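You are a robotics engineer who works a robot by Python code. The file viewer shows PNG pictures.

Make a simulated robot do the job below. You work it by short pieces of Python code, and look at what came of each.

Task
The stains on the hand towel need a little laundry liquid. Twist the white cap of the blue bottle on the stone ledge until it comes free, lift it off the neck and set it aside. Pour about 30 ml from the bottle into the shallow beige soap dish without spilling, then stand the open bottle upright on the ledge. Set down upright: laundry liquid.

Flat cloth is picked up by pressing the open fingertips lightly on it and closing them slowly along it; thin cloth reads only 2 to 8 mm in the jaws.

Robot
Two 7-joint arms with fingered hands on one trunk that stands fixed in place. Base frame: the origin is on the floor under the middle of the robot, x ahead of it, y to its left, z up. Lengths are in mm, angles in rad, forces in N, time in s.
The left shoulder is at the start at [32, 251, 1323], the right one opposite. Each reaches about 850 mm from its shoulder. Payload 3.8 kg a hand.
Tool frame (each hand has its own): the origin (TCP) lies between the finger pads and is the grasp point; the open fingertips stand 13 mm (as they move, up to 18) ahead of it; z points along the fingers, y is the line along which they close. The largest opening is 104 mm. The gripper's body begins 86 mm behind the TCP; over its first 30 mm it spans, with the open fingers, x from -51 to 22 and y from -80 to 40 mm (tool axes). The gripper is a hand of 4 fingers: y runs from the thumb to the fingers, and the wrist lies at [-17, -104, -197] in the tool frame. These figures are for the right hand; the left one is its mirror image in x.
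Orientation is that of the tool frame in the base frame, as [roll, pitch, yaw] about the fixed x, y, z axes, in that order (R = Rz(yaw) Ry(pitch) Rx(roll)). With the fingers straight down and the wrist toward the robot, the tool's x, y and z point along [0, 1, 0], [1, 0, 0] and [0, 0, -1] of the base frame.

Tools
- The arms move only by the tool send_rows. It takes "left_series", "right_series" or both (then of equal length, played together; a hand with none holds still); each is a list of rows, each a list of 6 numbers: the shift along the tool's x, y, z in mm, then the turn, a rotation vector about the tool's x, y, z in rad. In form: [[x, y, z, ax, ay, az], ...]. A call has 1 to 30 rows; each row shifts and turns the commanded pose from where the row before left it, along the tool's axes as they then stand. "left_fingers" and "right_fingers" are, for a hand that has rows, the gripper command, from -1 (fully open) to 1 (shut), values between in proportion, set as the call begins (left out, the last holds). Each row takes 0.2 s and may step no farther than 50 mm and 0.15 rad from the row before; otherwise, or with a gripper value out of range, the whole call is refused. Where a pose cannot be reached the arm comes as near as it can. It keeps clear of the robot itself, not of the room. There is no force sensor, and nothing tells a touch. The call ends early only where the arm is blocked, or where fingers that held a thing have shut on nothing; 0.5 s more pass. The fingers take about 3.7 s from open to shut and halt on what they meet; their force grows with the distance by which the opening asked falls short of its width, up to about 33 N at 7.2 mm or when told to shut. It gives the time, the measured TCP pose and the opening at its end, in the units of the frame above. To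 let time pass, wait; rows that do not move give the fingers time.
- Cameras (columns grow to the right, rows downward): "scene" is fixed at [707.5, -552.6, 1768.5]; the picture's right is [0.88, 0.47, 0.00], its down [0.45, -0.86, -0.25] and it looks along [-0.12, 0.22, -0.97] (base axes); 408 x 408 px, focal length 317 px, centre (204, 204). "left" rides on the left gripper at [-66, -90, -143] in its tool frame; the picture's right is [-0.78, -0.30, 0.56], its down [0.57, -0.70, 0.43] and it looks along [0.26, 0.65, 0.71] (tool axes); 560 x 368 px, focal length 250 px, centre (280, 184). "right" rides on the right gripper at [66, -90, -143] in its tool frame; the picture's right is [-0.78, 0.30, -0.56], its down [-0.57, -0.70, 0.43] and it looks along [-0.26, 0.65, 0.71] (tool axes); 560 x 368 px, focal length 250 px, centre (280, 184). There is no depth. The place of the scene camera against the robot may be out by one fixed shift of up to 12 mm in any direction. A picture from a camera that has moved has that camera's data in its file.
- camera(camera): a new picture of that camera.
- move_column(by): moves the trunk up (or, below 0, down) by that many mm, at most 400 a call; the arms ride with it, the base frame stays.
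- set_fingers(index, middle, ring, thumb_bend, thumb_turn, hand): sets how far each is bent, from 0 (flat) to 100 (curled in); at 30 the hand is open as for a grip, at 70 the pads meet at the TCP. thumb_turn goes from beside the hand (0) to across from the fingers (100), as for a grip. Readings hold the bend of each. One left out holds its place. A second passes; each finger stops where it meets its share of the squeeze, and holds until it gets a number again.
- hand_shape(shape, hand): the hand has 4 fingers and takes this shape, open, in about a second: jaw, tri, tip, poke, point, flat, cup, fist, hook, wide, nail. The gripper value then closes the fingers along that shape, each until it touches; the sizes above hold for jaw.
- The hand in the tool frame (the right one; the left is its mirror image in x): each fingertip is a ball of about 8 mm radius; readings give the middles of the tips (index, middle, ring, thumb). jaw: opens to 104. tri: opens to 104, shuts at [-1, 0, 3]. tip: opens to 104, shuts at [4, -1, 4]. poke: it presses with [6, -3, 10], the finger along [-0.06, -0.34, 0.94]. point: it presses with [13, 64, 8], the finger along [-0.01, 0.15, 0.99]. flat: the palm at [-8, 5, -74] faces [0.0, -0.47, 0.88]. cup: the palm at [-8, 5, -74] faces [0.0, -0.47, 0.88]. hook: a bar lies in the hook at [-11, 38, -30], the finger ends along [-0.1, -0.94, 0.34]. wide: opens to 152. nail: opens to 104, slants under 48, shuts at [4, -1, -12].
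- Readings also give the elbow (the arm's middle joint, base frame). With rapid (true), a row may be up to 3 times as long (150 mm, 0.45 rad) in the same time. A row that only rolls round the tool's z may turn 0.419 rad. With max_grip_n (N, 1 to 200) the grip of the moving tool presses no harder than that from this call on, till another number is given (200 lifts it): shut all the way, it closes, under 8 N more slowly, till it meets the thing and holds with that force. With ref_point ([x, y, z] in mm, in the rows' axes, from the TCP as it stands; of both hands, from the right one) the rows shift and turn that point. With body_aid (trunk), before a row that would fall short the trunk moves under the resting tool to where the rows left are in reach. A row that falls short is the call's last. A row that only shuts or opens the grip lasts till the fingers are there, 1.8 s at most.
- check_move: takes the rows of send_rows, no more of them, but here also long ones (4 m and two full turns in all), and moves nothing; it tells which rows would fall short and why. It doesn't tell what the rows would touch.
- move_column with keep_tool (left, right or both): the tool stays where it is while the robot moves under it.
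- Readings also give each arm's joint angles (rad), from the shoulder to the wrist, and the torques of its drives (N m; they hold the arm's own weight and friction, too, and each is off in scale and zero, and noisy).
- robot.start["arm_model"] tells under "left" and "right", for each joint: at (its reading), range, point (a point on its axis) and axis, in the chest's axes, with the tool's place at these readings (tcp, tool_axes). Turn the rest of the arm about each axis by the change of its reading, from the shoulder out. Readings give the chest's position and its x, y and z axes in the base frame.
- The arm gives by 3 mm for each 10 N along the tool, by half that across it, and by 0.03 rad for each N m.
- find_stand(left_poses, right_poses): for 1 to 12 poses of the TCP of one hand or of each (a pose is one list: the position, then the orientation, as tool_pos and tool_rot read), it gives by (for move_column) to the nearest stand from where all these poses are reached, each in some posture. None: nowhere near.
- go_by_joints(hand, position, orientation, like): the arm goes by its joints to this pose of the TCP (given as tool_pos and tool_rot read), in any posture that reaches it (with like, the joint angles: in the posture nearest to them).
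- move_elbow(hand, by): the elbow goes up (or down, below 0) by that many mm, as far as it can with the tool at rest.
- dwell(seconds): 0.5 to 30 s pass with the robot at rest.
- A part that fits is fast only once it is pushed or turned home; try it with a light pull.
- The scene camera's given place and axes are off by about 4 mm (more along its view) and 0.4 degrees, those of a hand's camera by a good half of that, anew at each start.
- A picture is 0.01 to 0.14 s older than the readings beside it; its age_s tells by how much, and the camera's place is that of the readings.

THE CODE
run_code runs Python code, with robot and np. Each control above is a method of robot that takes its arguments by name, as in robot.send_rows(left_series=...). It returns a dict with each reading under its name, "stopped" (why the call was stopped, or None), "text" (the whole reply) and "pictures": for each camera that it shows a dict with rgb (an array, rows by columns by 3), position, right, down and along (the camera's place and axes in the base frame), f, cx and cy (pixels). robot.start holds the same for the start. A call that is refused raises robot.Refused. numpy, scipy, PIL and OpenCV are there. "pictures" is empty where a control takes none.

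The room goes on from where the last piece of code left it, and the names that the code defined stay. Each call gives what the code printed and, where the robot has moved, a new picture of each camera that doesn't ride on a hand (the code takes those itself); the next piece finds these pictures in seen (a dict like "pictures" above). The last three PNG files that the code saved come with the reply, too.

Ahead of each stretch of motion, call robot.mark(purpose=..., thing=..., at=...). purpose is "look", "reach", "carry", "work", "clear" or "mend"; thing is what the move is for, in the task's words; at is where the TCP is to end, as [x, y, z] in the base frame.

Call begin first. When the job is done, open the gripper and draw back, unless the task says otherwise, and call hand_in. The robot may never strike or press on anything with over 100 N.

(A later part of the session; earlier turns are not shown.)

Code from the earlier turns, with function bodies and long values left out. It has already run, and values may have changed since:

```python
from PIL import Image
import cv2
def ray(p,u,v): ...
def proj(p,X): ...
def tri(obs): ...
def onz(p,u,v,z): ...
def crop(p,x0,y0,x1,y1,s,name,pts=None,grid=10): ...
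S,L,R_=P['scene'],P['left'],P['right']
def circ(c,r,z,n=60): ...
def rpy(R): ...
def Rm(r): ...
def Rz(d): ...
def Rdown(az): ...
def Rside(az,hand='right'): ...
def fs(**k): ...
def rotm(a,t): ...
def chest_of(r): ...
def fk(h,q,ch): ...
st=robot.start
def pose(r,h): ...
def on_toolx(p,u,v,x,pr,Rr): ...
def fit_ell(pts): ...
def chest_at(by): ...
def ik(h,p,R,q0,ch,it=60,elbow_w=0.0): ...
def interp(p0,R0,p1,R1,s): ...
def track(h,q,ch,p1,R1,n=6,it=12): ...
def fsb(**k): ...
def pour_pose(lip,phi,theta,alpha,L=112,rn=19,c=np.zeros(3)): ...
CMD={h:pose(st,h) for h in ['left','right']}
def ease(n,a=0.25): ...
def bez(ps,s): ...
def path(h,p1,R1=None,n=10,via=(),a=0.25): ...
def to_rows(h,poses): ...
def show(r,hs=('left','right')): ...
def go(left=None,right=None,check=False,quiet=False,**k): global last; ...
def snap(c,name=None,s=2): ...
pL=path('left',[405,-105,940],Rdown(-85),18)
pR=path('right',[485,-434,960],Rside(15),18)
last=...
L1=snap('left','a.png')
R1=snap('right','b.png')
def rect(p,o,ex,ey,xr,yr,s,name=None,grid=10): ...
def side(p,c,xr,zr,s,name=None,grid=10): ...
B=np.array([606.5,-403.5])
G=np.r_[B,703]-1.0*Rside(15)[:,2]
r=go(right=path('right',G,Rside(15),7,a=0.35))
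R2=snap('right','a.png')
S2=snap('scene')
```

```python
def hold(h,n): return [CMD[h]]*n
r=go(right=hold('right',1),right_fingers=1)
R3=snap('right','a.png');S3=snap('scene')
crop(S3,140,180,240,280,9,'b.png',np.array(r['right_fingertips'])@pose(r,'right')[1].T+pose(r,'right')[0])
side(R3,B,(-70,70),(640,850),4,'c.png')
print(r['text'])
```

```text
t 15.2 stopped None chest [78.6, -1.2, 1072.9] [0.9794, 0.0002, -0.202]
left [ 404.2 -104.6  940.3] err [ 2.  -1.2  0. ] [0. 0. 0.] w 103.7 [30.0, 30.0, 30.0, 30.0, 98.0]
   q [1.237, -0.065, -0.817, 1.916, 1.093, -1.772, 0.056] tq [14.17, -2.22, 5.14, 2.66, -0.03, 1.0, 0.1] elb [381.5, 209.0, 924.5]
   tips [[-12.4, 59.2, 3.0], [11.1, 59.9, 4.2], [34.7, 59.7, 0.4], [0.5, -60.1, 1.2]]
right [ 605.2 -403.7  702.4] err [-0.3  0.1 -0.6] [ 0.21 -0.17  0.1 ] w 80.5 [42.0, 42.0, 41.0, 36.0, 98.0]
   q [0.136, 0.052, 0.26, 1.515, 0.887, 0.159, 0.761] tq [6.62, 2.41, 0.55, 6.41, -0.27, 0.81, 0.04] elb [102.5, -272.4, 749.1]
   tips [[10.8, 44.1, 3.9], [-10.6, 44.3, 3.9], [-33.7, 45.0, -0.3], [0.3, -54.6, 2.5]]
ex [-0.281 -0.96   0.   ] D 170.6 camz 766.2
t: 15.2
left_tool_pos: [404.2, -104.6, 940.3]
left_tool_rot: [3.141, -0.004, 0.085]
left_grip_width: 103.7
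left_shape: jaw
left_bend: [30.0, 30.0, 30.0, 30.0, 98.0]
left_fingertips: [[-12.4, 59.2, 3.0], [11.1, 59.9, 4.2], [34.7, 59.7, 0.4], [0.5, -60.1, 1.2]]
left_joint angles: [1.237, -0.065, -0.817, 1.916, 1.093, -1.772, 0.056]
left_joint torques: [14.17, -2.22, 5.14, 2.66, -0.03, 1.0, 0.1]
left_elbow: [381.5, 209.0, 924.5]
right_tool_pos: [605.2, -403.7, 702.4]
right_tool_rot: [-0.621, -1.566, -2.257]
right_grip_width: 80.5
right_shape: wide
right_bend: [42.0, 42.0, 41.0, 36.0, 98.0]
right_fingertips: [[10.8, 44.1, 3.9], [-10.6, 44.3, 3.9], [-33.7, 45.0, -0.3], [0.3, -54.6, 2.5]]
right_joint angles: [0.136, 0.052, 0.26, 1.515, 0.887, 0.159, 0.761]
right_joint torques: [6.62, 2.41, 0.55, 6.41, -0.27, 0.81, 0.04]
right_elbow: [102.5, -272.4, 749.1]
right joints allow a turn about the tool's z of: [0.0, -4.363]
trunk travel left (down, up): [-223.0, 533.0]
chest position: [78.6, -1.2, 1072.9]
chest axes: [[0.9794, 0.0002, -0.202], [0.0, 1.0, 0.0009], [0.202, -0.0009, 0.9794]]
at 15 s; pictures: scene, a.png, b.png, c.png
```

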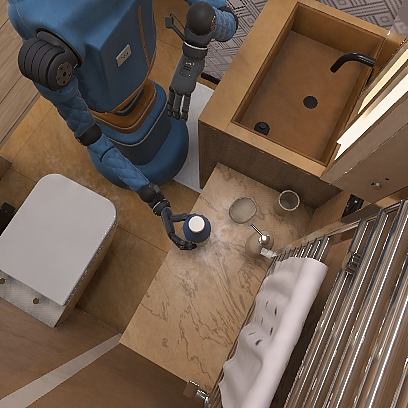

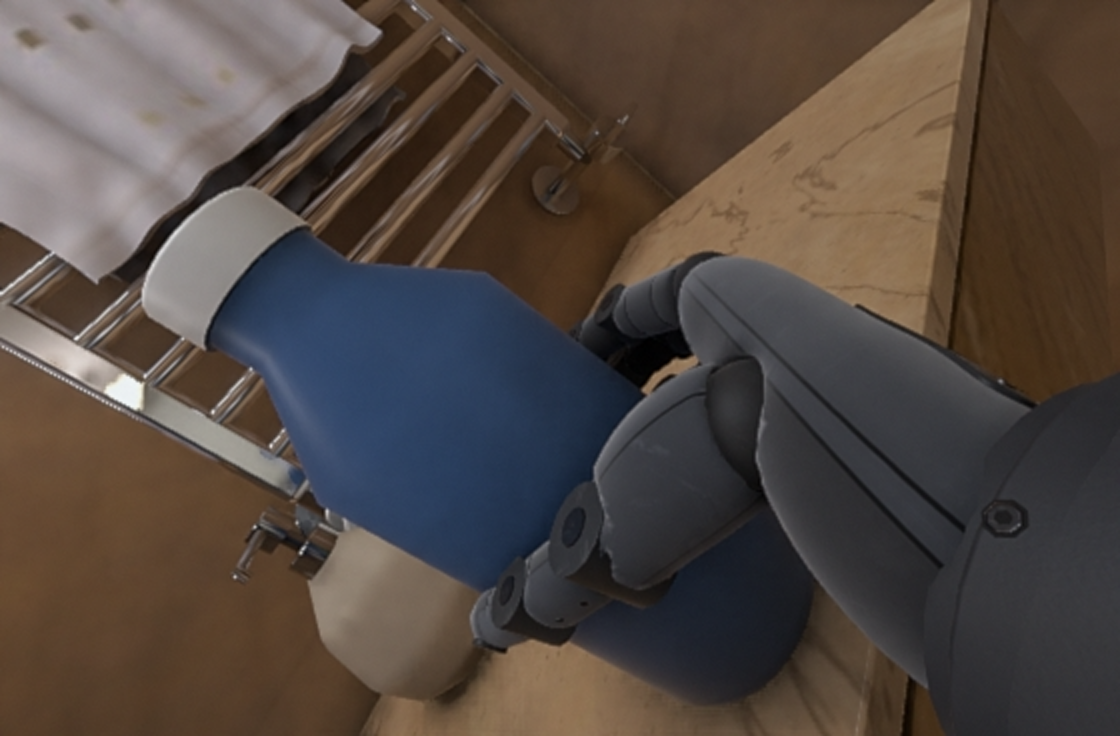

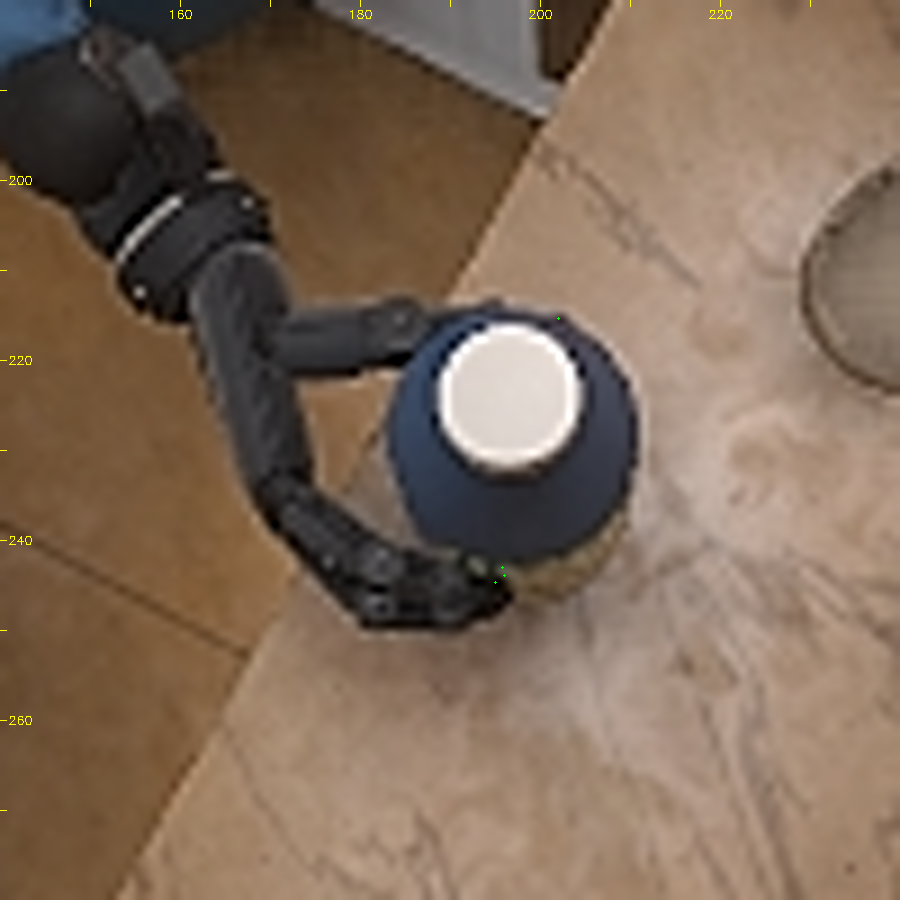

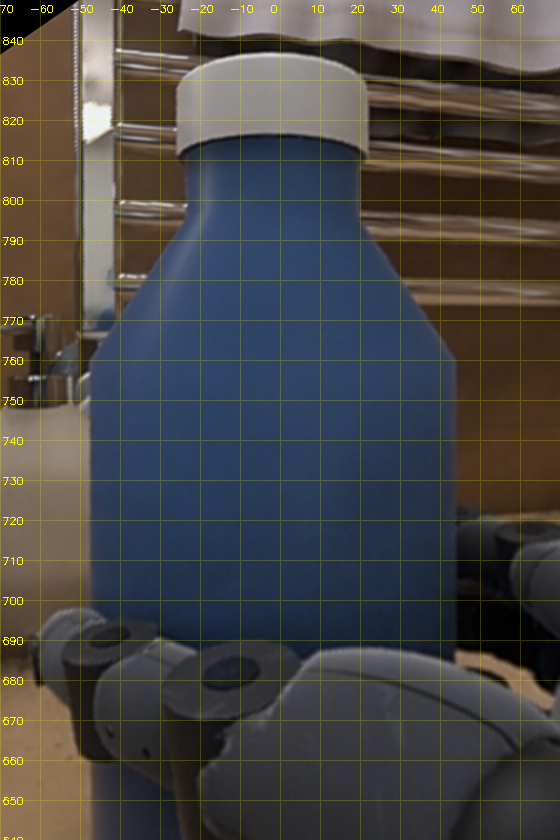

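```python
robot.mark(purpose='carry',thing='blue bottle',at=[405,-175,715])
r=go(right=path('right',G+[-4,3,24],n=4,a=0.4))
R4=snap('right','a.png')
side(R4,B+[-4,3],(-70,70),(664,874),4,'c.png')
TQ2=r
d=np.abs(R4['rgb'].astype(int)-R3['rgb']).astype(np.uint8)
Image.fromarray(cv2.resize(np.clip(d.astype(int)*3,0,255).astype(np.uint8),None,fx=2,fy=2)).save('b.png')
```

```text
t 16.5 stopped None chest [79.1, -1.5, 1072.8] [0.9793, 0.0002, -0.2025]
left [ 404.3 -104.9  940.2] err [ 2.1 -1.5 -0.1] [-0.01  0.11 -0.  ] w 103.7 [30.0, 30.0, 30.0, 30.0, 98.0]
   q [1.239, -0.065, -0.817, 1.918, 1.093, -1.772, 0.056] tq [14.35, -2.43, 5.04, 2.74, 0.0, 1.01, 0.15] elb [380.8, 206.8, 923.9]
   tips [[-12.4, 59.2, 3.0], [11.1, 59.9, 4.2], [34.7, 59.7, 0.4], [0.5, -60.1, 1.2]]
right [ 601.  -399.   724.7] err [-0.5  1.8 -2.3] [ 0.08 -0.06  0.39] w 89.2 [42.0, 42.0, 42.0, 35.0, 99.0]
   q [0.136, -0.042, 0.351, 1.627, 0.864, 0.035, 0.691] tq [8.15, 2.37, -0.39, 9.25, 0.0, 1.52, 0.26] elb [99.8, -245.4, 744.9]
   tips [[10.8, 44.1, 3.9], [-10.6, 44.3, 3.9], [-33.7, 45.0, -0.3], [-2.2, -54.1, 2.7]]
ex [-0.281 -0.96   0.   ] D 171.1 camz 789.5
at 16 s; pictures: scene, a.png, c.png, b.png
```

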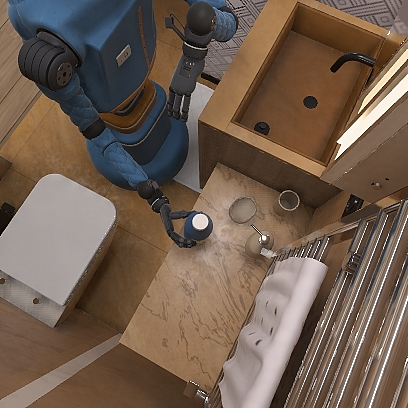

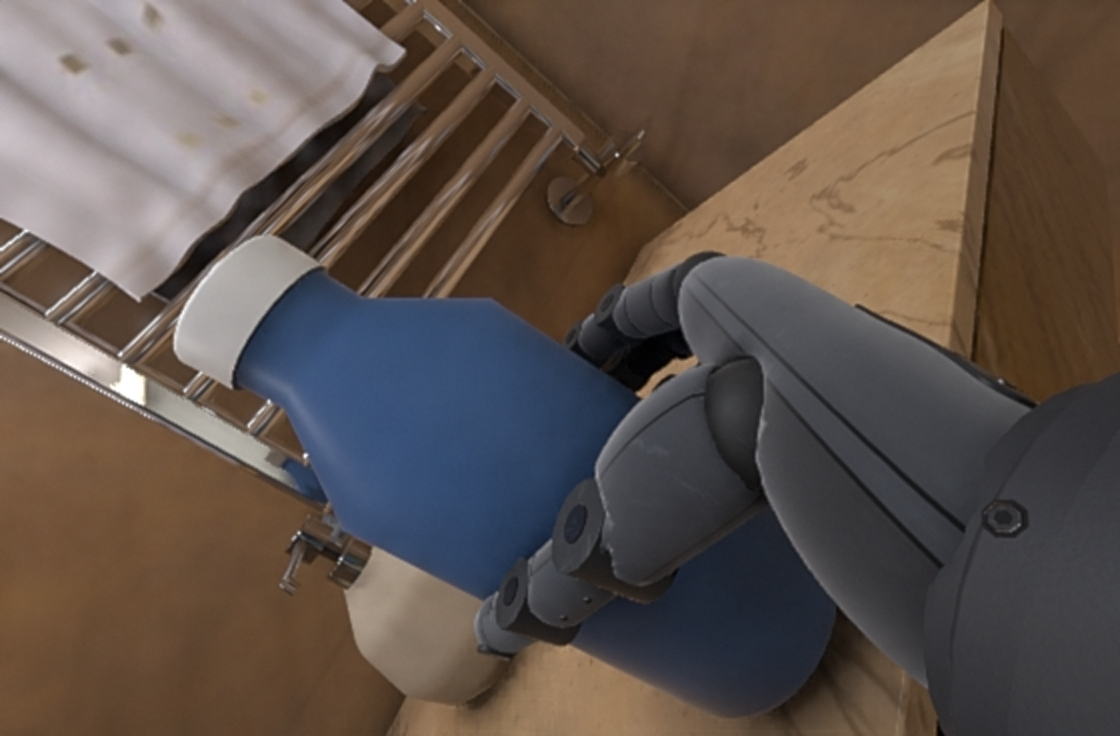

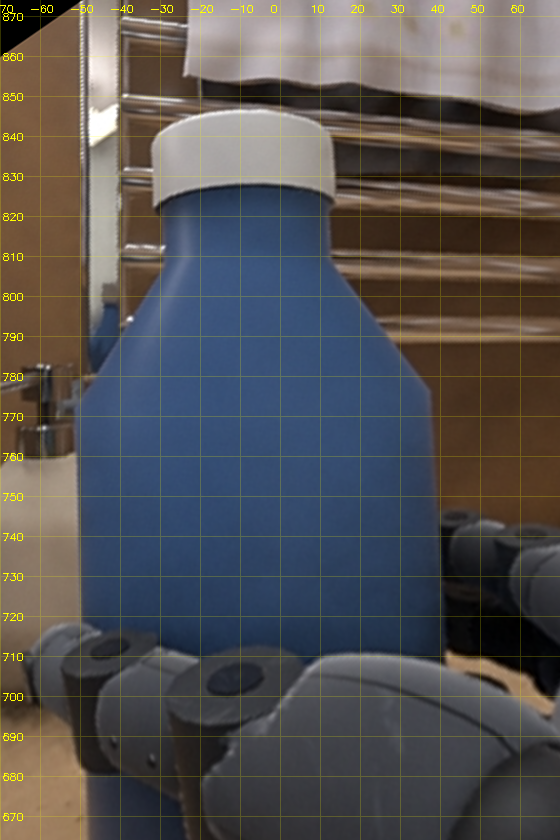

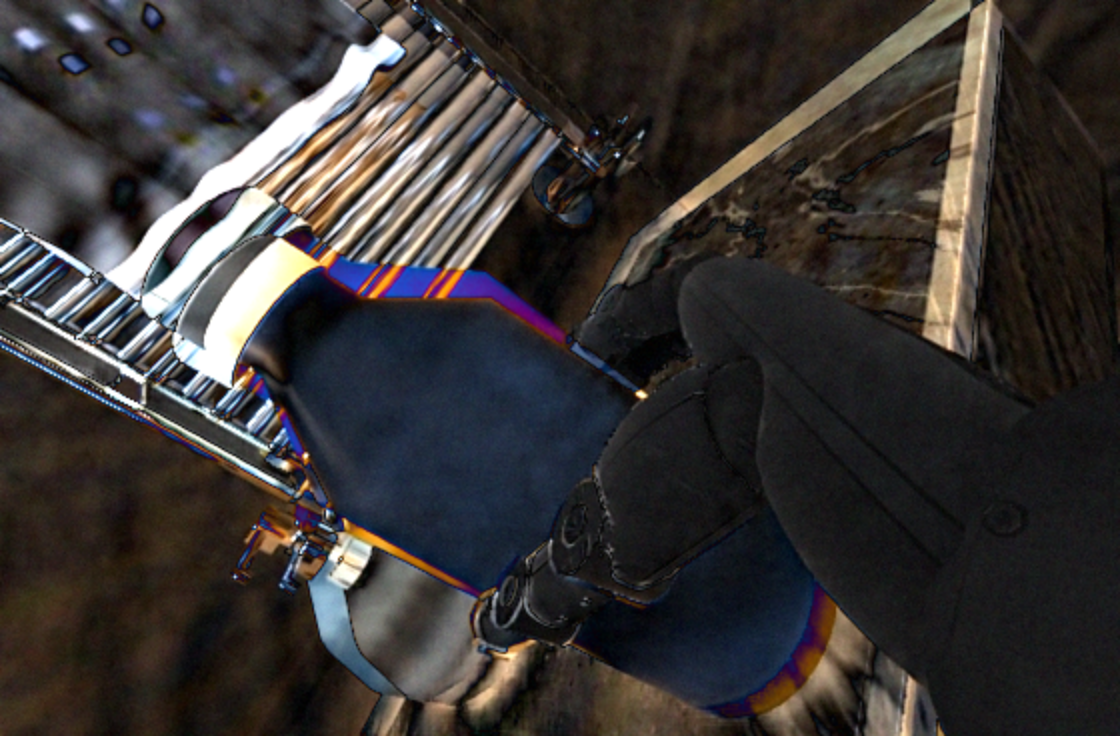

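```python
from scipy.optimize import least_squares
from scipy import ndimage as ndi
# profile: height above the bottle's base, radius
PROF=dict(R=43.8,hs=148.,rn=21.4,hn=183.,rc=23.6,c0=197.3,c1=215.3)
def frame(a):
    a=a/np.linalg.norm(a);e1=np.cross(a,[0.3,1,0.1]);e1/=np.linalg.norm(e1);return a,e1,np.cross(a,e1)
def ring(b,a,h,r,n=72):
    a,e1,e2=frame(a);t=np.linspace(0,2*np.pi,n,endpoint=False)[:,None];return b+a*h+r*(np.cos(t)*e1+np.sin(t)*e2)
def sil(p,b,a,h0,r0,h1,r1,n,m=0.1):
    a=a/np.linalg.norm(a);c=p['position']-b;ch=c@a;cr=c-ch*a;D=np.linalg.norm(cr);e1=cr/D;e2=np.cross(a,e1)
    k=(r1-r0)/(h1-h0);cs=(r0+k*(ch-h0))/D;sn=np.sqrt(max(1-cs*cs,0));out=[]
    s=np.linspace(m,1-m,n)[:,None]
    for sg in (1,-1):
        d=cs*e1+sg*sn*e2;X=b+a*(h0+(h1-h0)*s)+d*(r0+(r1-r0)*s);out.append((X,X+(d-k*a),X+(a+k*d)))
    return out
def model_pts(p,b,a,pf=PROF):
    o=sil(p,b,a,5,pf['R'],pf['hs'],pf['R'],40,0.03)+sil(p,b,a,pf['hs'],pf['R'],pf['hn'],pf['rn'],14)+sil(p,b,a,pf['hn'],pf['rn'],pf['c0'],pf['rn'],4,0.25)
    X=np.vstack([x[0] for x in o]);N=np.vstack([x[1] for x in o]);T=np.vstack([x[2] for x in o])
    u=proj(p,X);t=proj(p,T)-u;t/=np.linalg.norm(t,axis=1)[:,None];n=np.stack([-t[:,1],t[:,0]],1);n*=np.sign(((proj(p,N)-u)*n).sum(1))[:,None]
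    return u,n
HANDMASK=np.zeros((368,560),np.uint8)
cv2.fillPoly(HANDMASK,[(np.array([(465,600),(540,540),(550,490),(590,450),(630,390),(680,355),(668,270),(700,240),(1120,360),(1120,736),(900,736),(880,660),(790,560),(760,520),(690,570),(660,615),(590,630),(570,655),(470,665)])/2).astype(np.int32)],1)
def fit_bottle(p,b,a,wins=(14,8,4,3),mask=HANDMASK):
    im=p['rgb'].astype(float);bl=(im[...,2]-im[...,0])/(im.sum(2)+30)
    b=np.array(b,float);a=np.array(a,float)
    for w in wins:
        u,n=model_pts(p,b,a);s=np.arange(-w,w+.01,0.25);Q=u[:,None]+n[:,None]*s[None,:,None]
        v=ndi.map_coordinates(bl,[Q[...,1]-.5,Q[...,0]-.5],order=1,mode='nearest')
        v2=ndi.map_coordinates(im[...,2]-im[...,0],[Q[...,1]-.5,Q[...,0]-.5],order=1,mode='nearest')
        g=-ndi.gaussian_filter1d(v2,3,axis=1,order=1);i=g.argmax(1);E=Q[np.arange(len(u)),i]
        ok=(g.max(1)>1.2)&(v[np.arange(len(u)),np.maximum(i-8,0)]>0.08)&(E[:,0]>1)&(E[:,0]<im.shape[1]-1)&(E[:,1]>1)&(E[:,1]<im.shape[0]-1)
        if mask is not None: ok&=mask[np.clip(E[:,1].astype(int),0,367),np.clip(E[:,0].astype(int),0,559)]==0
        a0,e1,e2=frame(a);m0=b+a0*140
        def un(x):
            aa=a0+e1*x[3]/100+e2*x[4]/100;aa/=np.linalg.norm(aa);return m0+x[:3]-140*aa,aa
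        def res(x):
            uu,nn=model_pts(p,*un(x));return ((uu-E)*nn).sum(1)[ok]
        o=least_squares(res,np.zeros(5),loss='soft_l1',f_scale=0.4);b,a=un(o.x)
    return b,a,ok.sum(),np.sqrt(np.mean(o.fun**2))
def camtool(p,h='right'):
    # tool pose that belongs to this picture
    Rc=np.stack([p['right'],p['down'],p['along']],1);R=Rc@CT[h][1].T;U,_,V=np.linalg.svd(R);R=U@V
    return p['position']-R@CT[h][0],R
CT={}
for h,p in [('left',L),('right',R_)]:
    pp,RR=pose(st,h);CT[h]=(RR.T@(p['position']-pp),RR.T@np.stack([p['right'],p['down'],p['along']],1))
print(CT)
def inhand(p,bt=(-90,0,0),at=(1,0,0),name=None,cap=True,wins=(14,8,4,3)):
    pp,RR=camtool(p);b,a,n,e=fit_bottle(p,pp+RR@np.array(bt,float),RR@np.array(at,float),wins)
    bt=RR.T@(b-pp);at=RR.T@a
    print('base',b.round(1),'axis',a.round(4),'| tool: base',bt.round(1),'axis',at.round(4),'at x=0',(bt-at*bt[0]/at[0]).round(1),n,round(e,2))
    if name:
        pf=PROF;crop(p,0,0,560,368,2,name,np.vstack([ring(b,a,2,pf['R']),ring(b,a,pf['hs'],pf['R']),ring(b,a,pf['hn'],pf['rn'])]+([ring(b,a,pf['c0'],pf['rc']),ring(b,a,pf['c1'],pf['rc'])] if cap else [ring(b,a,pf.get('H',213),pf['rn'])])),grid=0)
    return b,a,bt,at
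R5=snap('right');S5=snap('scene')
for p in [R2,R3,R4]: inhand(p)
b,a,bt,at=inhand(R5,name='a.png')
crop(S5,140,180,240,280,9,'b.png',np.vstack([ring(b,a,215,23.6),ring(b,a,148,44)]))
print(robot.camera(camera='left').keys())
```

```text
{'left': (array([ -66.33701078,  -91.48778709, -144.2296981 ]), array([[-0.7757958 ,  0.57302008,  0.26425301],
       [-0.29671506, -0.70078372,  0.6488065 ],
       [ 0.55689563,  0.42499155,  0.71368488]])), 'right': (array([  64.59751296,  -89.78518301, -142.65718429]), array([[-0.77655459, -0.57135207, -0.26552557],
       [ 0.2953034 , -0.70238556,  0.64775468],
       [-0.55657102,  0.42451919,  0.71416926]]))}
base [ 607.7 -403.3  611.9] axis [-0.0066  0.0035  1.    ] | tool: base [-90.   -0.9   3.2] axis [ 1.     -0.0032 -0.003 ] at x=0 [ 0.  -1.2  2.9] 69 0.24
base [ 605.7 -401.9  611.9] axis [0.0013 0.0022 1.    ] | tool: base [-90.2  -2.7   2.1] axis [ 1.     -0.0003  0.0044] at x=0 [ 0.  -2.7  2.5] 67 0.24
base [ 595.8 -399.4  626.1] axis [0.0823 0.0277 0.9962] | tool: base [-98.9  -3.2  -3.2] axis [ 0.9962 -0.0041  0.0872] at x=0 [ 0.  -3.6  5.5] 62 0.21
base [ 596.4 -399.6  626. ] axis [0.077  0.0289 0.9966] | tool: base [-99.   -2.9  -2.6] axis [ 0.9966 -0.0067  0.0823] at x=0 [ 0.  -3.5  5.6] 62 0.23
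dict_keys(['stopped', 'text', 'taken', 'pictures'])
at 16 s; pictures: a.png, b.png
```

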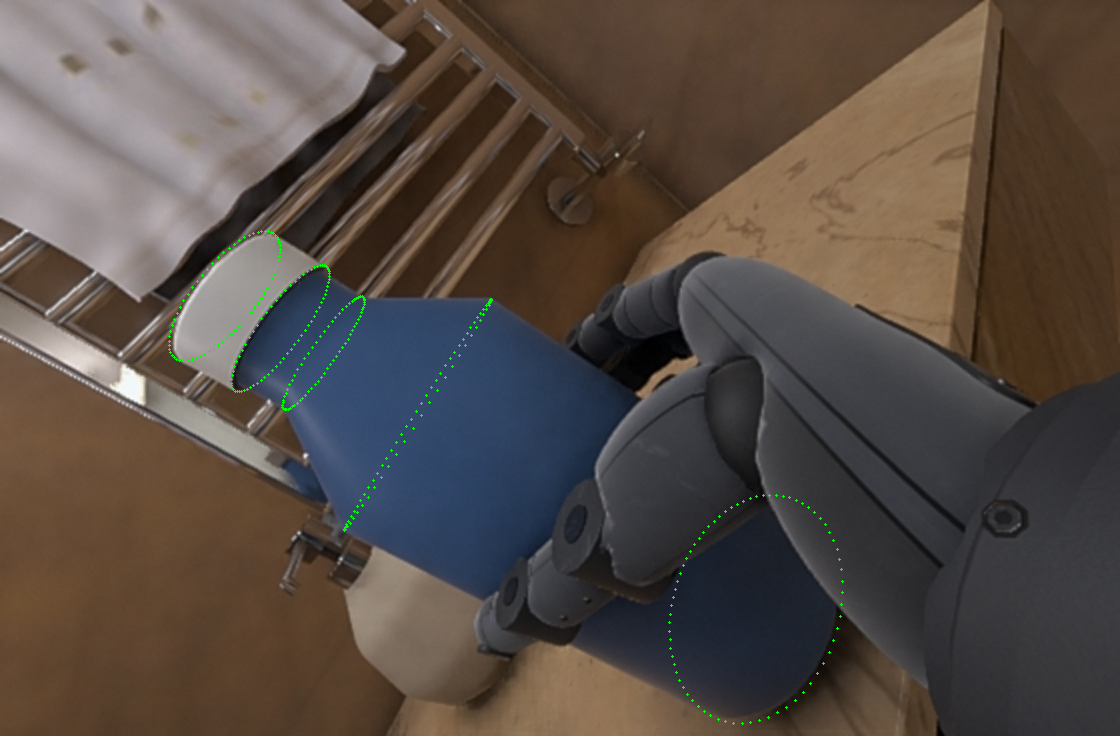

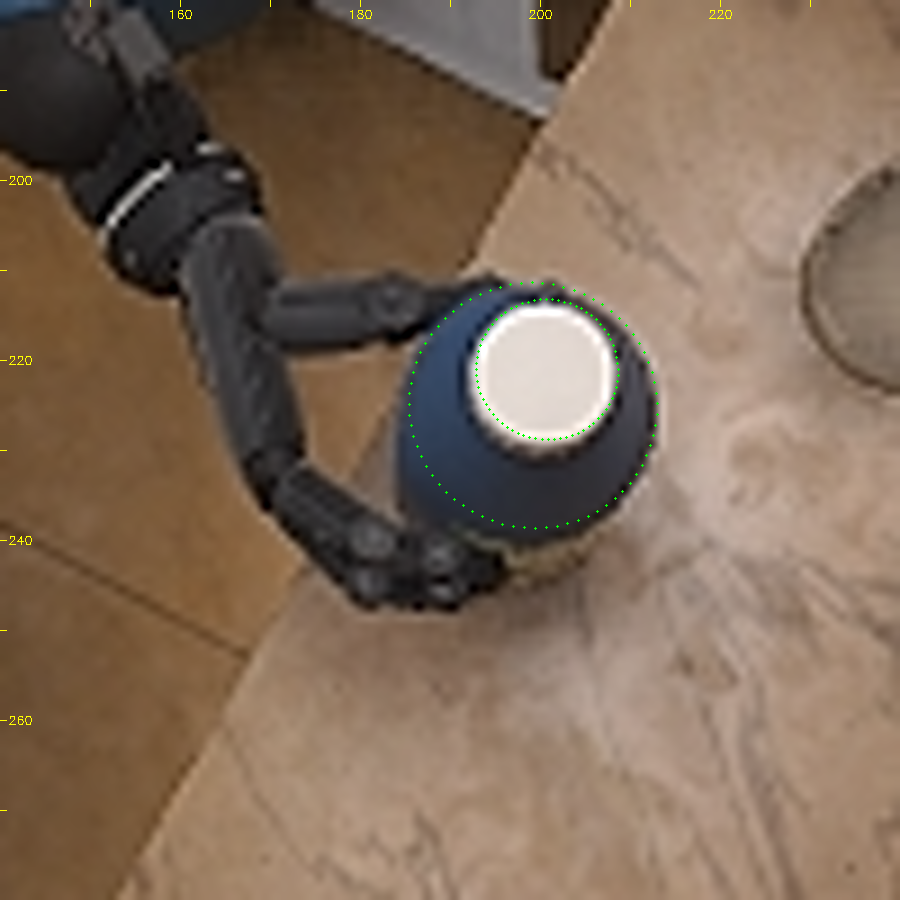

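```python
r=robot.dwell(seconds=1.0);last=r;show(r,['right'])
R6=snap('right');b,a,bt,at=inhand(R6,bt,at,name='a.png')
```

```text
t 17.5 stopped None chest [79.1, -1.5, 1072.8] [0.9793, 0.0002, -0.2025]
right [ 601.  -399.   724.6] err [-0.5  1.8 -2.4] [-0.01 -0.1   0.38] w 88.9 [42.0, 43.0, 42.0, 35.0, 98.0]
   q [0.136, -0.04, 0.349, 1.625, 0.866, 0.037, 0.693] tq [8.73, 2.23, -0.12, 9.23, -0.06, 1.44, 0.21] elb [100.7, -246.9, 743.9]
   tips [[10.8, 44.1, 3.9], [-10.6, 44.3, 3.9], [-33.3, 43.9, 0.9], [1.3, -54.3, 3.4]]
base [ 595.9 -397.5  626.7] axis [0.08   0.0089 0.9968] | tool: base [-98.2  -5.1  -2.5] axis [0.9966 0.014  0.0807] at x=0 [ 0.  -3.8  5.4] 62 0.23
at 17 s; pictures: scene, a.png
```

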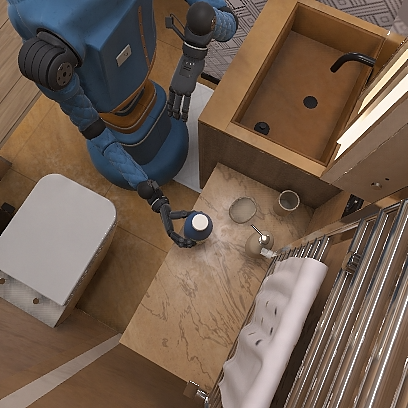

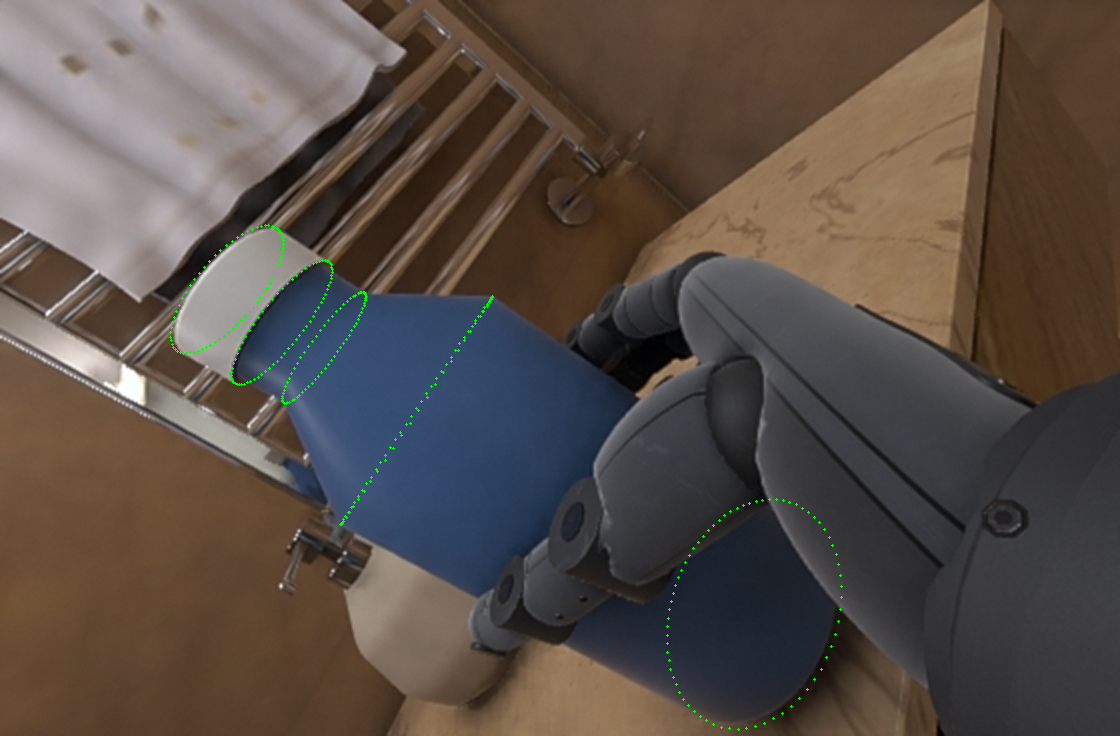

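```python
CMD['left']=pose(last,'left')
def chk(h,poses):
    r=robot.check_move(**{h+'_series':to_rows(h,poses)});return r['text'].split('\n'+h+' fingertips')[0]
for T in [(400,-170,815),(385,-150,815),(385,-150,780),(380,-110,815),(420,-200,815)]:
    T=np.array(T,float)
    print(T)
    print('  cw ',chk('left',[(T,Rdown(a)) for a in range(-130,-221,-10)])[:260])
    print('  ccw',chk('left',[(T,Rdown(a)) for a in [-150,-90]+list(range(-30,70,10))])[:260])
```

```text
[ 400. -170.  815.]
  cw  left hand would fall short: row 6, 7, 8, 9, 10 (row 6: joint 2 at its end (1 is at the shoulder); short by 2.0 mm and 0.105 rad; no clear posture reaches the last pose from here; it does with the tool turned by [-0.332, -0.401, 0.0] rad about the base axes; wi
  ccw left hand would fall short: row 9, 10, 11, 12 (row 9: joint 2, 6 at its end (1 is at the shoulder); short by 2.0 mm and 0.087 rad; no clear posture reaches the last pose from here; it does with the tool turned by [-0.227, 0.122, 0.0] rad about the base axes; w
[ 385. -150.  815.]
  cw  left hand would fall short: row 8, 9, 10 (row 8: joint 2 at its end (1 is at the shoulder); short by 1.0 mm and 0.157 rad; no clear posture reaches the last pose from here; it does with the tool turned by [-0.175, -0.209, 0.0] rad about the base axes; with bod
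  ccw left hand would fall short: row 10, 11, 12 (row 10: joint 2, 6 at its end (1 is at the shoulder); short by 2.0 mm and 0.105 rad; no clear posture reaches the last pose from here; it does with the tool turned by [-0.227, 0.122, 0.0] rad about the base axes; wit
[ 385. -150.  780.]
  cw  left hand would fall short: row 8, 9, 10 (row 8: joint 2 at its end (1 is at the shoulder); short by 2.0 mm and 0.192 rad; no clear posture reaches the last pose from here; it does with the tool turned by [-0.175, -0.209, 0.0] rad about the base axes; with bod
  ccw left hand would fall short: row 10, 11, 12 (row 10: joint 2, 6 at its end (1 is at the shoulder); short by 2.0 mm and 0.087 rad; no clear posture reaches the last pose from here; it does with the tool turned by [-0.227, 0.122, 0.0] rad about the base axes; wit
[ 380. -110.  815.]
  cw  every row is in reach
  ccw every row is in reach
[ 420. -200.  815.]
  cw  left hand would fall short: row 4, 5, 6, 7, 8, 9, 10 (row 4: joint 2 at its end (1 is at the shoulder); short by 3.0 mm and 0.087 rad; no clear posture reaches the last pose from here; it does with the tool turned by [-0.524, -0.052, 0.0] rad about the base ax
  ccw left hand would fall short: row 8, 9, 10, 11, 12 (row 8: joint 2 at its end (1 is at the shoulder); short by 1.0 mm and 0.175 rad; no clear posture reaches the last pose from here; it does with the tool turned by [-0.454, 0.262, 0.0] rad about the base axes; w
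at 17 s; pictures: scene
```

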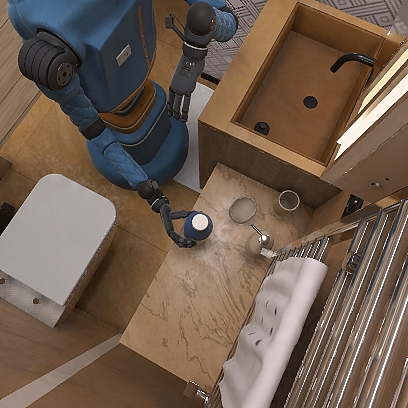

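```python
def align(a,t):
    a=a/np.linalg.norm(a);t=np.array(t,float);v=np.cross(a,t);s=np.linalg.norm(v)
    return np.eye(3) if s<1e-9 else rotm(v,np.arctan2(s,a@t))
def hold_pose(P,h,az,bt,at):
    R=Rside(az)@align(at,[1,0,0]);return np.array(P,float)-R@(bt+at*h),R
ch=chest_of(last)
for T in [(375,-110,895),(365,-100,895),(375,-90,895),(355,-110,830),(360,-115,860)]:
    T=np.array(T,float)
    print(T)
    print('  cw ',chk('left',[(T,Rdown(a)) for a in range(-170,-251,-10)])[:130])
    print('  ccw',chk('left',[(T,Rdown(a)) for a in [-200,-90]+list(range(0,100,10))])[:130])
    for az in [45,60]:
        hp=hold_pose(T,206,az,bt,at)
        q,ep,er,pts=track('right',np.array(last['right_joint angles']),ch,*hp,8)
        print('  R',az,chk('right',[hp])[:130],q.round(2),pts[3].round(),pts[5].round())
```

```text
[ 375. -110.  895.]
  cw  left hand would fall short: row 8, 9 (row 8: joint 2, 6 at its end (1 is at the shoulder); short by 3.0 mm and 0.07 rad; no clear 
  ccw left hand would fall short: row 11, 12 (row 11: joint 2, 6, 7 at its end (1 is at the shoulder); short by 3.0 mm and 0.209 rad; no
  R 45 every row is in reach [-0.57  0.16 -0.35  2.21  0.75  0.32  0.74] [-106. -293.  821.] [ 163. -180.  753.]
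  R 60 every row is in reach [-0.45  0.48 -0.38  2.22  0.84  0.27  0.89] [ -57. -389.  822.] [ 188. -233.  753.]
[ 365. -100.  895.]
  cw  every row is in reach
  ccw left hand would fall short: row 11, 12 (row 11: joint 2, 7 at its end (1 is at the shoulder); short by 3.0 mm and 0.209 rad; the l
  R 45 every row is in reach [-0.59  0.16 -0.39  2.21  0.72  0.35  0.73] [-112. -290.  826.] [ 153. -170.  753.]
  R 60 every row is in reach [-0.47  0.46 -0.41  2.22  0.82  0.28  0.87] [ -65. -383.  823.] [ 178. -223.  753.]
[375. -90. 895.]
  cw  every row is in reach
  ccw left hand would fall short: row 11, 12 (row 11: joint 2, 7 at its end (1 is at the shoulder); short by 2.0 mm and 0.105 rad; anoth
  R 45 every row is in reach [-0.56  0.11 -0.39  2.2   0.72  0.32  0.7 ] [-105. -276.  818.] [ 163. -160.  753.]
  R 60 every row is in reach [-0.43  0.41 -0.41  2.21  0.82  0.24  0.84] [ -60. -369.  813.] [ 188. -213.  753.]
[ 355. -110.  830.]
  cw  left hand would fall short: row 9 (row 9: joint 2, 6 at its end (1 is at the shoulder); short by 3.0 mm and 0.192 rad; no clear po
  ccw left hand would fall short: row 9, 10, 11, 12 (row 9: joint 2, 6 at its end (1 is at the shoulder); short by 2.0 mm and 0.087 rad;
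  R 45 every row is in reach [-0.52  0.25 -0.43  1.98  0.67  0.56  0.88] [ -91. -318.  815.] [ 143. -180.  688.]
  R 60 every row is in reach [-0.39  0.53 -0.51  1.99  0.7   0.51  1.04] [ -42. -401.  819.] [ 168. -233.  688.]
[ 360. -115.  860.]
  cw  left hand would fall short: row 8, 9 (row 8: joint 2, 6 at its end (1 is at the shoulder); short by 2.0 mm and 0.175 rad; no clear
  ccw left hand would fall short: row 9, 10, 11, 12 (row 9: joint 2, 6 at its end (1 is at the shoulder); short by 2.0 mm and 0.087 rad;
  R 45 every row is in reach [-0.56  0.24 -0.39  2.1   0.7   0.47  0.83] [-101. -315.  822.] [ 148. -185.  718.]
  R 60 every row is in reach [-0.44  0.54 -0.45  2.1   0.76  0.42  0.99] [ -51. -404.  826.] [ 173. -238.  718.]
at 17 s; pictures: scene
```

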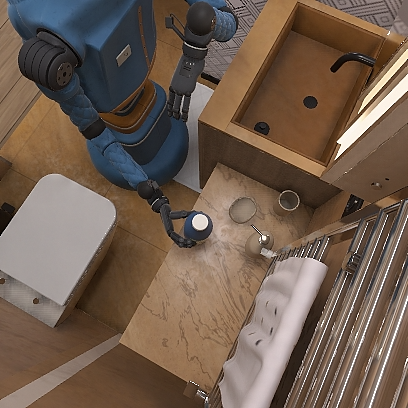

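```python
T=np.array([372,-108,893.])
hp=hold_pose(T,206,58,bt,at)
robot.mark(purpose='carry',thing='blue bottle',at=hp[0].round().tolist())
r=robot.hand_shape(shape='tri',hand='left');last=r;show(r)
b,a,bt,at=inhand(snap('right'),bt,at)
h1=hold_pose([580,-385,640],0,19,bt,at)
r=go(right=path('right',*h1,n=4,a=0.4),right_fingers=1)
R7=snap('right');b,a,bt,at=inhand(R7,bt,at,name='a.png')
```

```text
t 18.4 stopped None chest [79.1, -1.5, 1072.8] [0.9793, 0.0002, -0.2025]
left [ 404.3 -104.8  940.2] err [0.  0.1 0. ] [0. 0. 0.] w 103.8 [30.0, 30.0, 92.0, 30.0, 98.0]
   q [1.237, -0.065, -0.817, 1.918, 1.093, -1.772, 0.056] tq [14.31, -2.18, 4.8, 2.73, -0.03, 0.99, 0.13] elb [379.9, 207.7, 926.0]
   tips [[-12.4, 59.2, 3.0], [11.1, 59.9, 4.2], [30.1, -7.2, -47.8], [0.5, -60.1, 1.2]]
right [ 601.  -399.   724.7] err [-0.5  1.8 -2.3] [-0.01 -0.1   0.38] w 88.8 [42.0, 43.0, 42.0, 35.0, 98.0]
   q [0.136, -0.04, 0.349, 1.625, 0.866, 0.037, 0.693] tq [8.58, 1.82, -0.02, 9.24, -0.07, 1.44, 0.18] elb [100.7, -246.9, 743.9]
   tips [[10.8, 44.1, 3.9], [-11.1, 43.4, 3.4], [-33.3, 43.9, 0.9], [1.4, -55.7, 3.7]]
base [ 596.5 -396.8  627.1] axis [0.0758 0.0025 0.9971] | tool: base [-97.9  -5.6  -1.8] axis [0.997  0.0192 0.075 ] at x=0 [ 0.  -3.7  5.5] 64 0.25
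t 19.7 stopped None chest [79.0, -1.5, 1072.8] [0.9793, 0.0003, -0.2023]
left [ 404.4 -104.7  940.1] err [ 0.1  0.2 -0.1] [0. 0. 0.] w 103.7 [30.0, 30.0, 95.0, 30.0, 98.0]
   q [1.237, -0.063, -0.817, 1.916, 1.094, -1.772, 0.056] tq [14.39, -2.2, 4.93, 2.97, -0.08, 0.98, 0.14] elb [379.9, 207.7, 926.0]
   tips [[-12.4, 59.2, 3.0], [11.1, 59.9, 4.2], [30.5, -6.9, -53.2], [0.5, -60.1, 1.2]]
right [ 575.8 -388.1  736.4] err [-0.2  2.2 -1.5] [0.16 0.29 0.24] w 88.8 [43.0, 43.0, 42.0, 35.0, 98.0]
   q [0.017, 0.11, 0.209, 1.681, 0.929, 0.166, 0.817] tq [6.92, 3.34, 1.84, 9.34, -0.24, 1.6, 0.24] elb [66.2, -289.3, 750.9]
   tips [[10.8, 42.8, 3.8], [-10.6, 44.1, 3.3], [-32.9, 43.9, 0.0], [-0.2, -54.7, 2.2]]
base [ 575.2 -385.   638.6] axis [0.0285 0.0036 0.9996] | tool: base [-97.9  -6.4  -4.8] axis [0.9948 0.0227 0.0996] at x=0 [ 0.  -4.2  5. ] 64 0.31
at 20 s; pictures: scene, a.png
```

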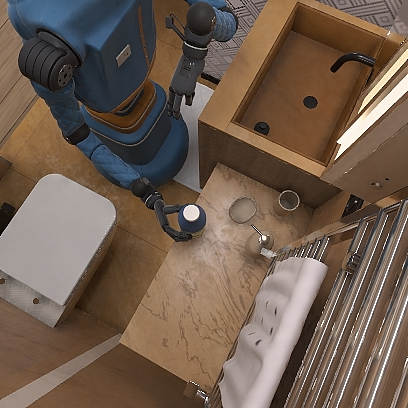

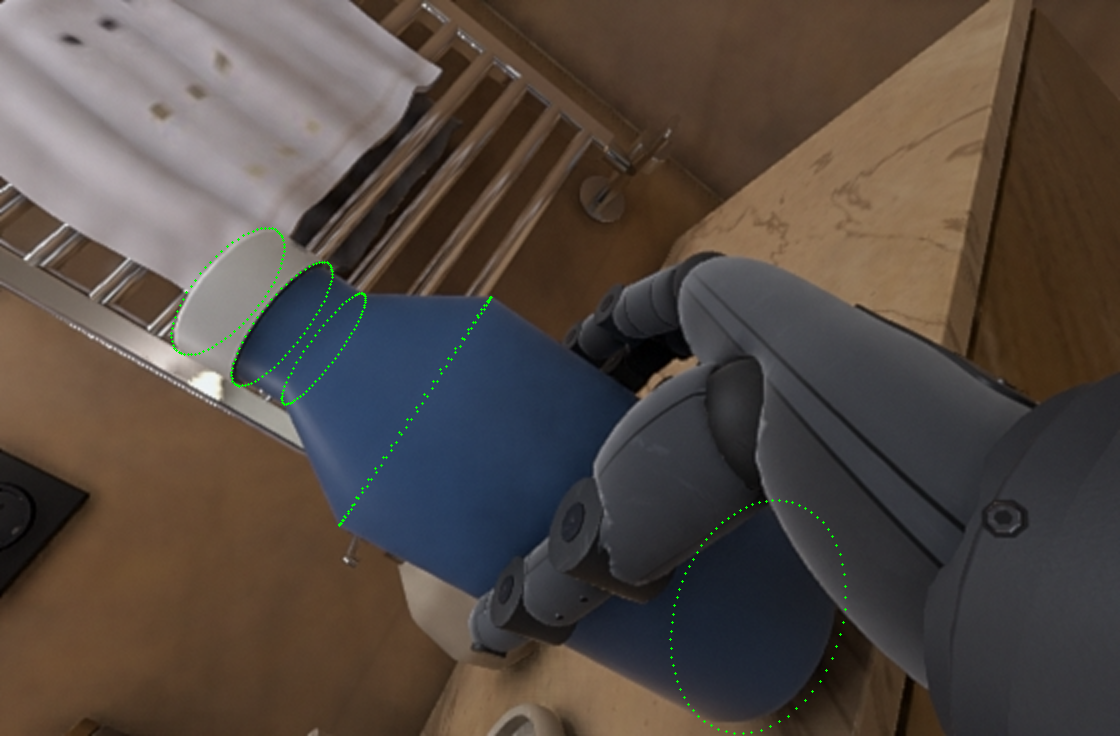

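```python
PROF.update(rb=43.8,hb=7.)
def model_pts(p,b,a,pf=PROF):
    o=sil(p,b,a,10,pf['R'],pf['hs'],pf['R'],40,0.03)+sil(p,b,a,pf['hs'],pf['R'],pf['hn'],pf['rn'],14)+sil(p,b,a,pf['hn'],pf['rn'],pf['c0'],pf['rn'],4,0.25)
    a=a/np.linalg.norm(a);c=p['position']-b;cr=c-(c@a)*a;e1=cr/np.linalg.norm(cr);e2=np.cross(a,e1)
    t=np.radians(np.linspace(-60,60,21))[:,None];d=np.cos(t)*e1+np.sin(t)*e2;X=b+a*pf['hb']+pf['rb']*d
    o.append((X,X-a,X+np.cross(a,d)))
    X=np.vstack([x[0] for x in o]);N=np.vstack([x[1] for x in o]);T=np.vstack([x[2] for x in o])
    u=proj(p,X);t=proj(p,T)-u;t/=np.linalg.norm(t,axis=1)[:,None];n=np.stack([-t[:,1],t[:,0]],1);n*=np.sign(((proj(p,N)-u)*n).sum(1))[:,None]
    return u,n
for hb,rb in [(7,43.8),(5,43.8),(4,43.8),(2,42),(0,41),(0,40)]:
    PROF.update(rb=rb,hb=hb);print(hb,rb)
    for p in [R2,R3]: inhand(p)
crop(R2,280,250,420,368,7,'a.png')
```

```text
7 43.8
base [ 607.7 -403.3  611.9] axis [-0.0067  0.0035  1.    ] | tool: base [-90.   -0.9   3.2] axis [ 1.     -0.0032 -0.0032] at x=0 [ 0.  -1.2  2.9] 69 0.23
base [ 605.1 -401.9  611.9] axis [0.0051 0.0018 1.    ] | tool: base [-90.2  -2.9   1.5] axis [1.    0.001 0.008] at x=0 [ 0.  -2.8  2.3] 68 0.23
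5 43.8
base [ 607.7 -403.3  611.9] axis [-0.0067  0.0035  1.    ] | tool: base [-90.   -0.9   3.2] axis [ 1.     -0.0032 -0.0032] at x=0 [ 0.  -1.2  2.9] 69 0.23
base [ 605.1 -401.9  611.9] axis [0.0051 0.0018 1.    ] | tool: base [-90.2  -2.9   1.5] axis [1.    0.001 0.008] at x=0 [ 0.  -2.8  2.3] 68 0.23
4 43.8
base [ 607.7 -403.3  611.9] axis [-0.0067  0.0035  1.    ] | tool: base [-90.   -0.9   3.2] axis [ 1.     -0.0032 -0.0032] at x=0 [ 0.  -1.2  2.9] 69 0.23
base [ 605.1 -401.9  611.9] axis [0.0051 0.0018 1.    ] | tool: base [-90.2  -2.9   1.5] axis [1.    0.001 0.008] at x=0 [ 0.  -2.8  2.3] 68 0.23
2 42
base [ 607.7 -403.3  611.9] axis [-0.0067  0.0035  1.    ] | tool: base [-90.   -0.9   3.2] axis [ 1.     -0.0032 -0.0032] at x=0 [ 0.  -1.2  2.9] 69 0.23
base [ 605.1 -401.9  611.9] axis [0.0051 0.0018 1.    ] | tool: base [-90.2  -2.9   1.5] axis [1.    0.001 0.008] at x=0 [ 0.  -2.8  2.3] 68 0.23
0 41
base [ 607.7 -403.3  611.9] axis [-0.0067  0.0035  1.    ] | tool: base [-90.   -0.9   3.2] axis [ 1.     -0.0032 -0.0032] at x=0 [ 0.  -1.2  2.9] 69 0.23
base [ 605.1 -401.9  611.9] axis [0.0051 0.0018 1.    ] | tool: base [-90.2  -2.9   1.5] axis [1.    0.001 0.008] at x=0 [ 0.  -2.8  2.3] 68 0.23
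0 40
base [ 607.7 -403.3  611.9] axis [-0.0067  0.0035  1.    ] | tool: base [-90.   -0.9   3.2] axis [ 1.     -0.0032 -0.0032] at x=0 [ 0.  -1.2  2.9] 69 0.23
base [ 605.1 -401.9  611.9] axis [0.0051 0.0018 1.    ] | tool: base [-90.2  -2.9   1.5] axis [1.    0.001 0.008] at x=0 [ 0.  -2.8  2.3] 68 0.23
at 20 s; pictures: a.png
```

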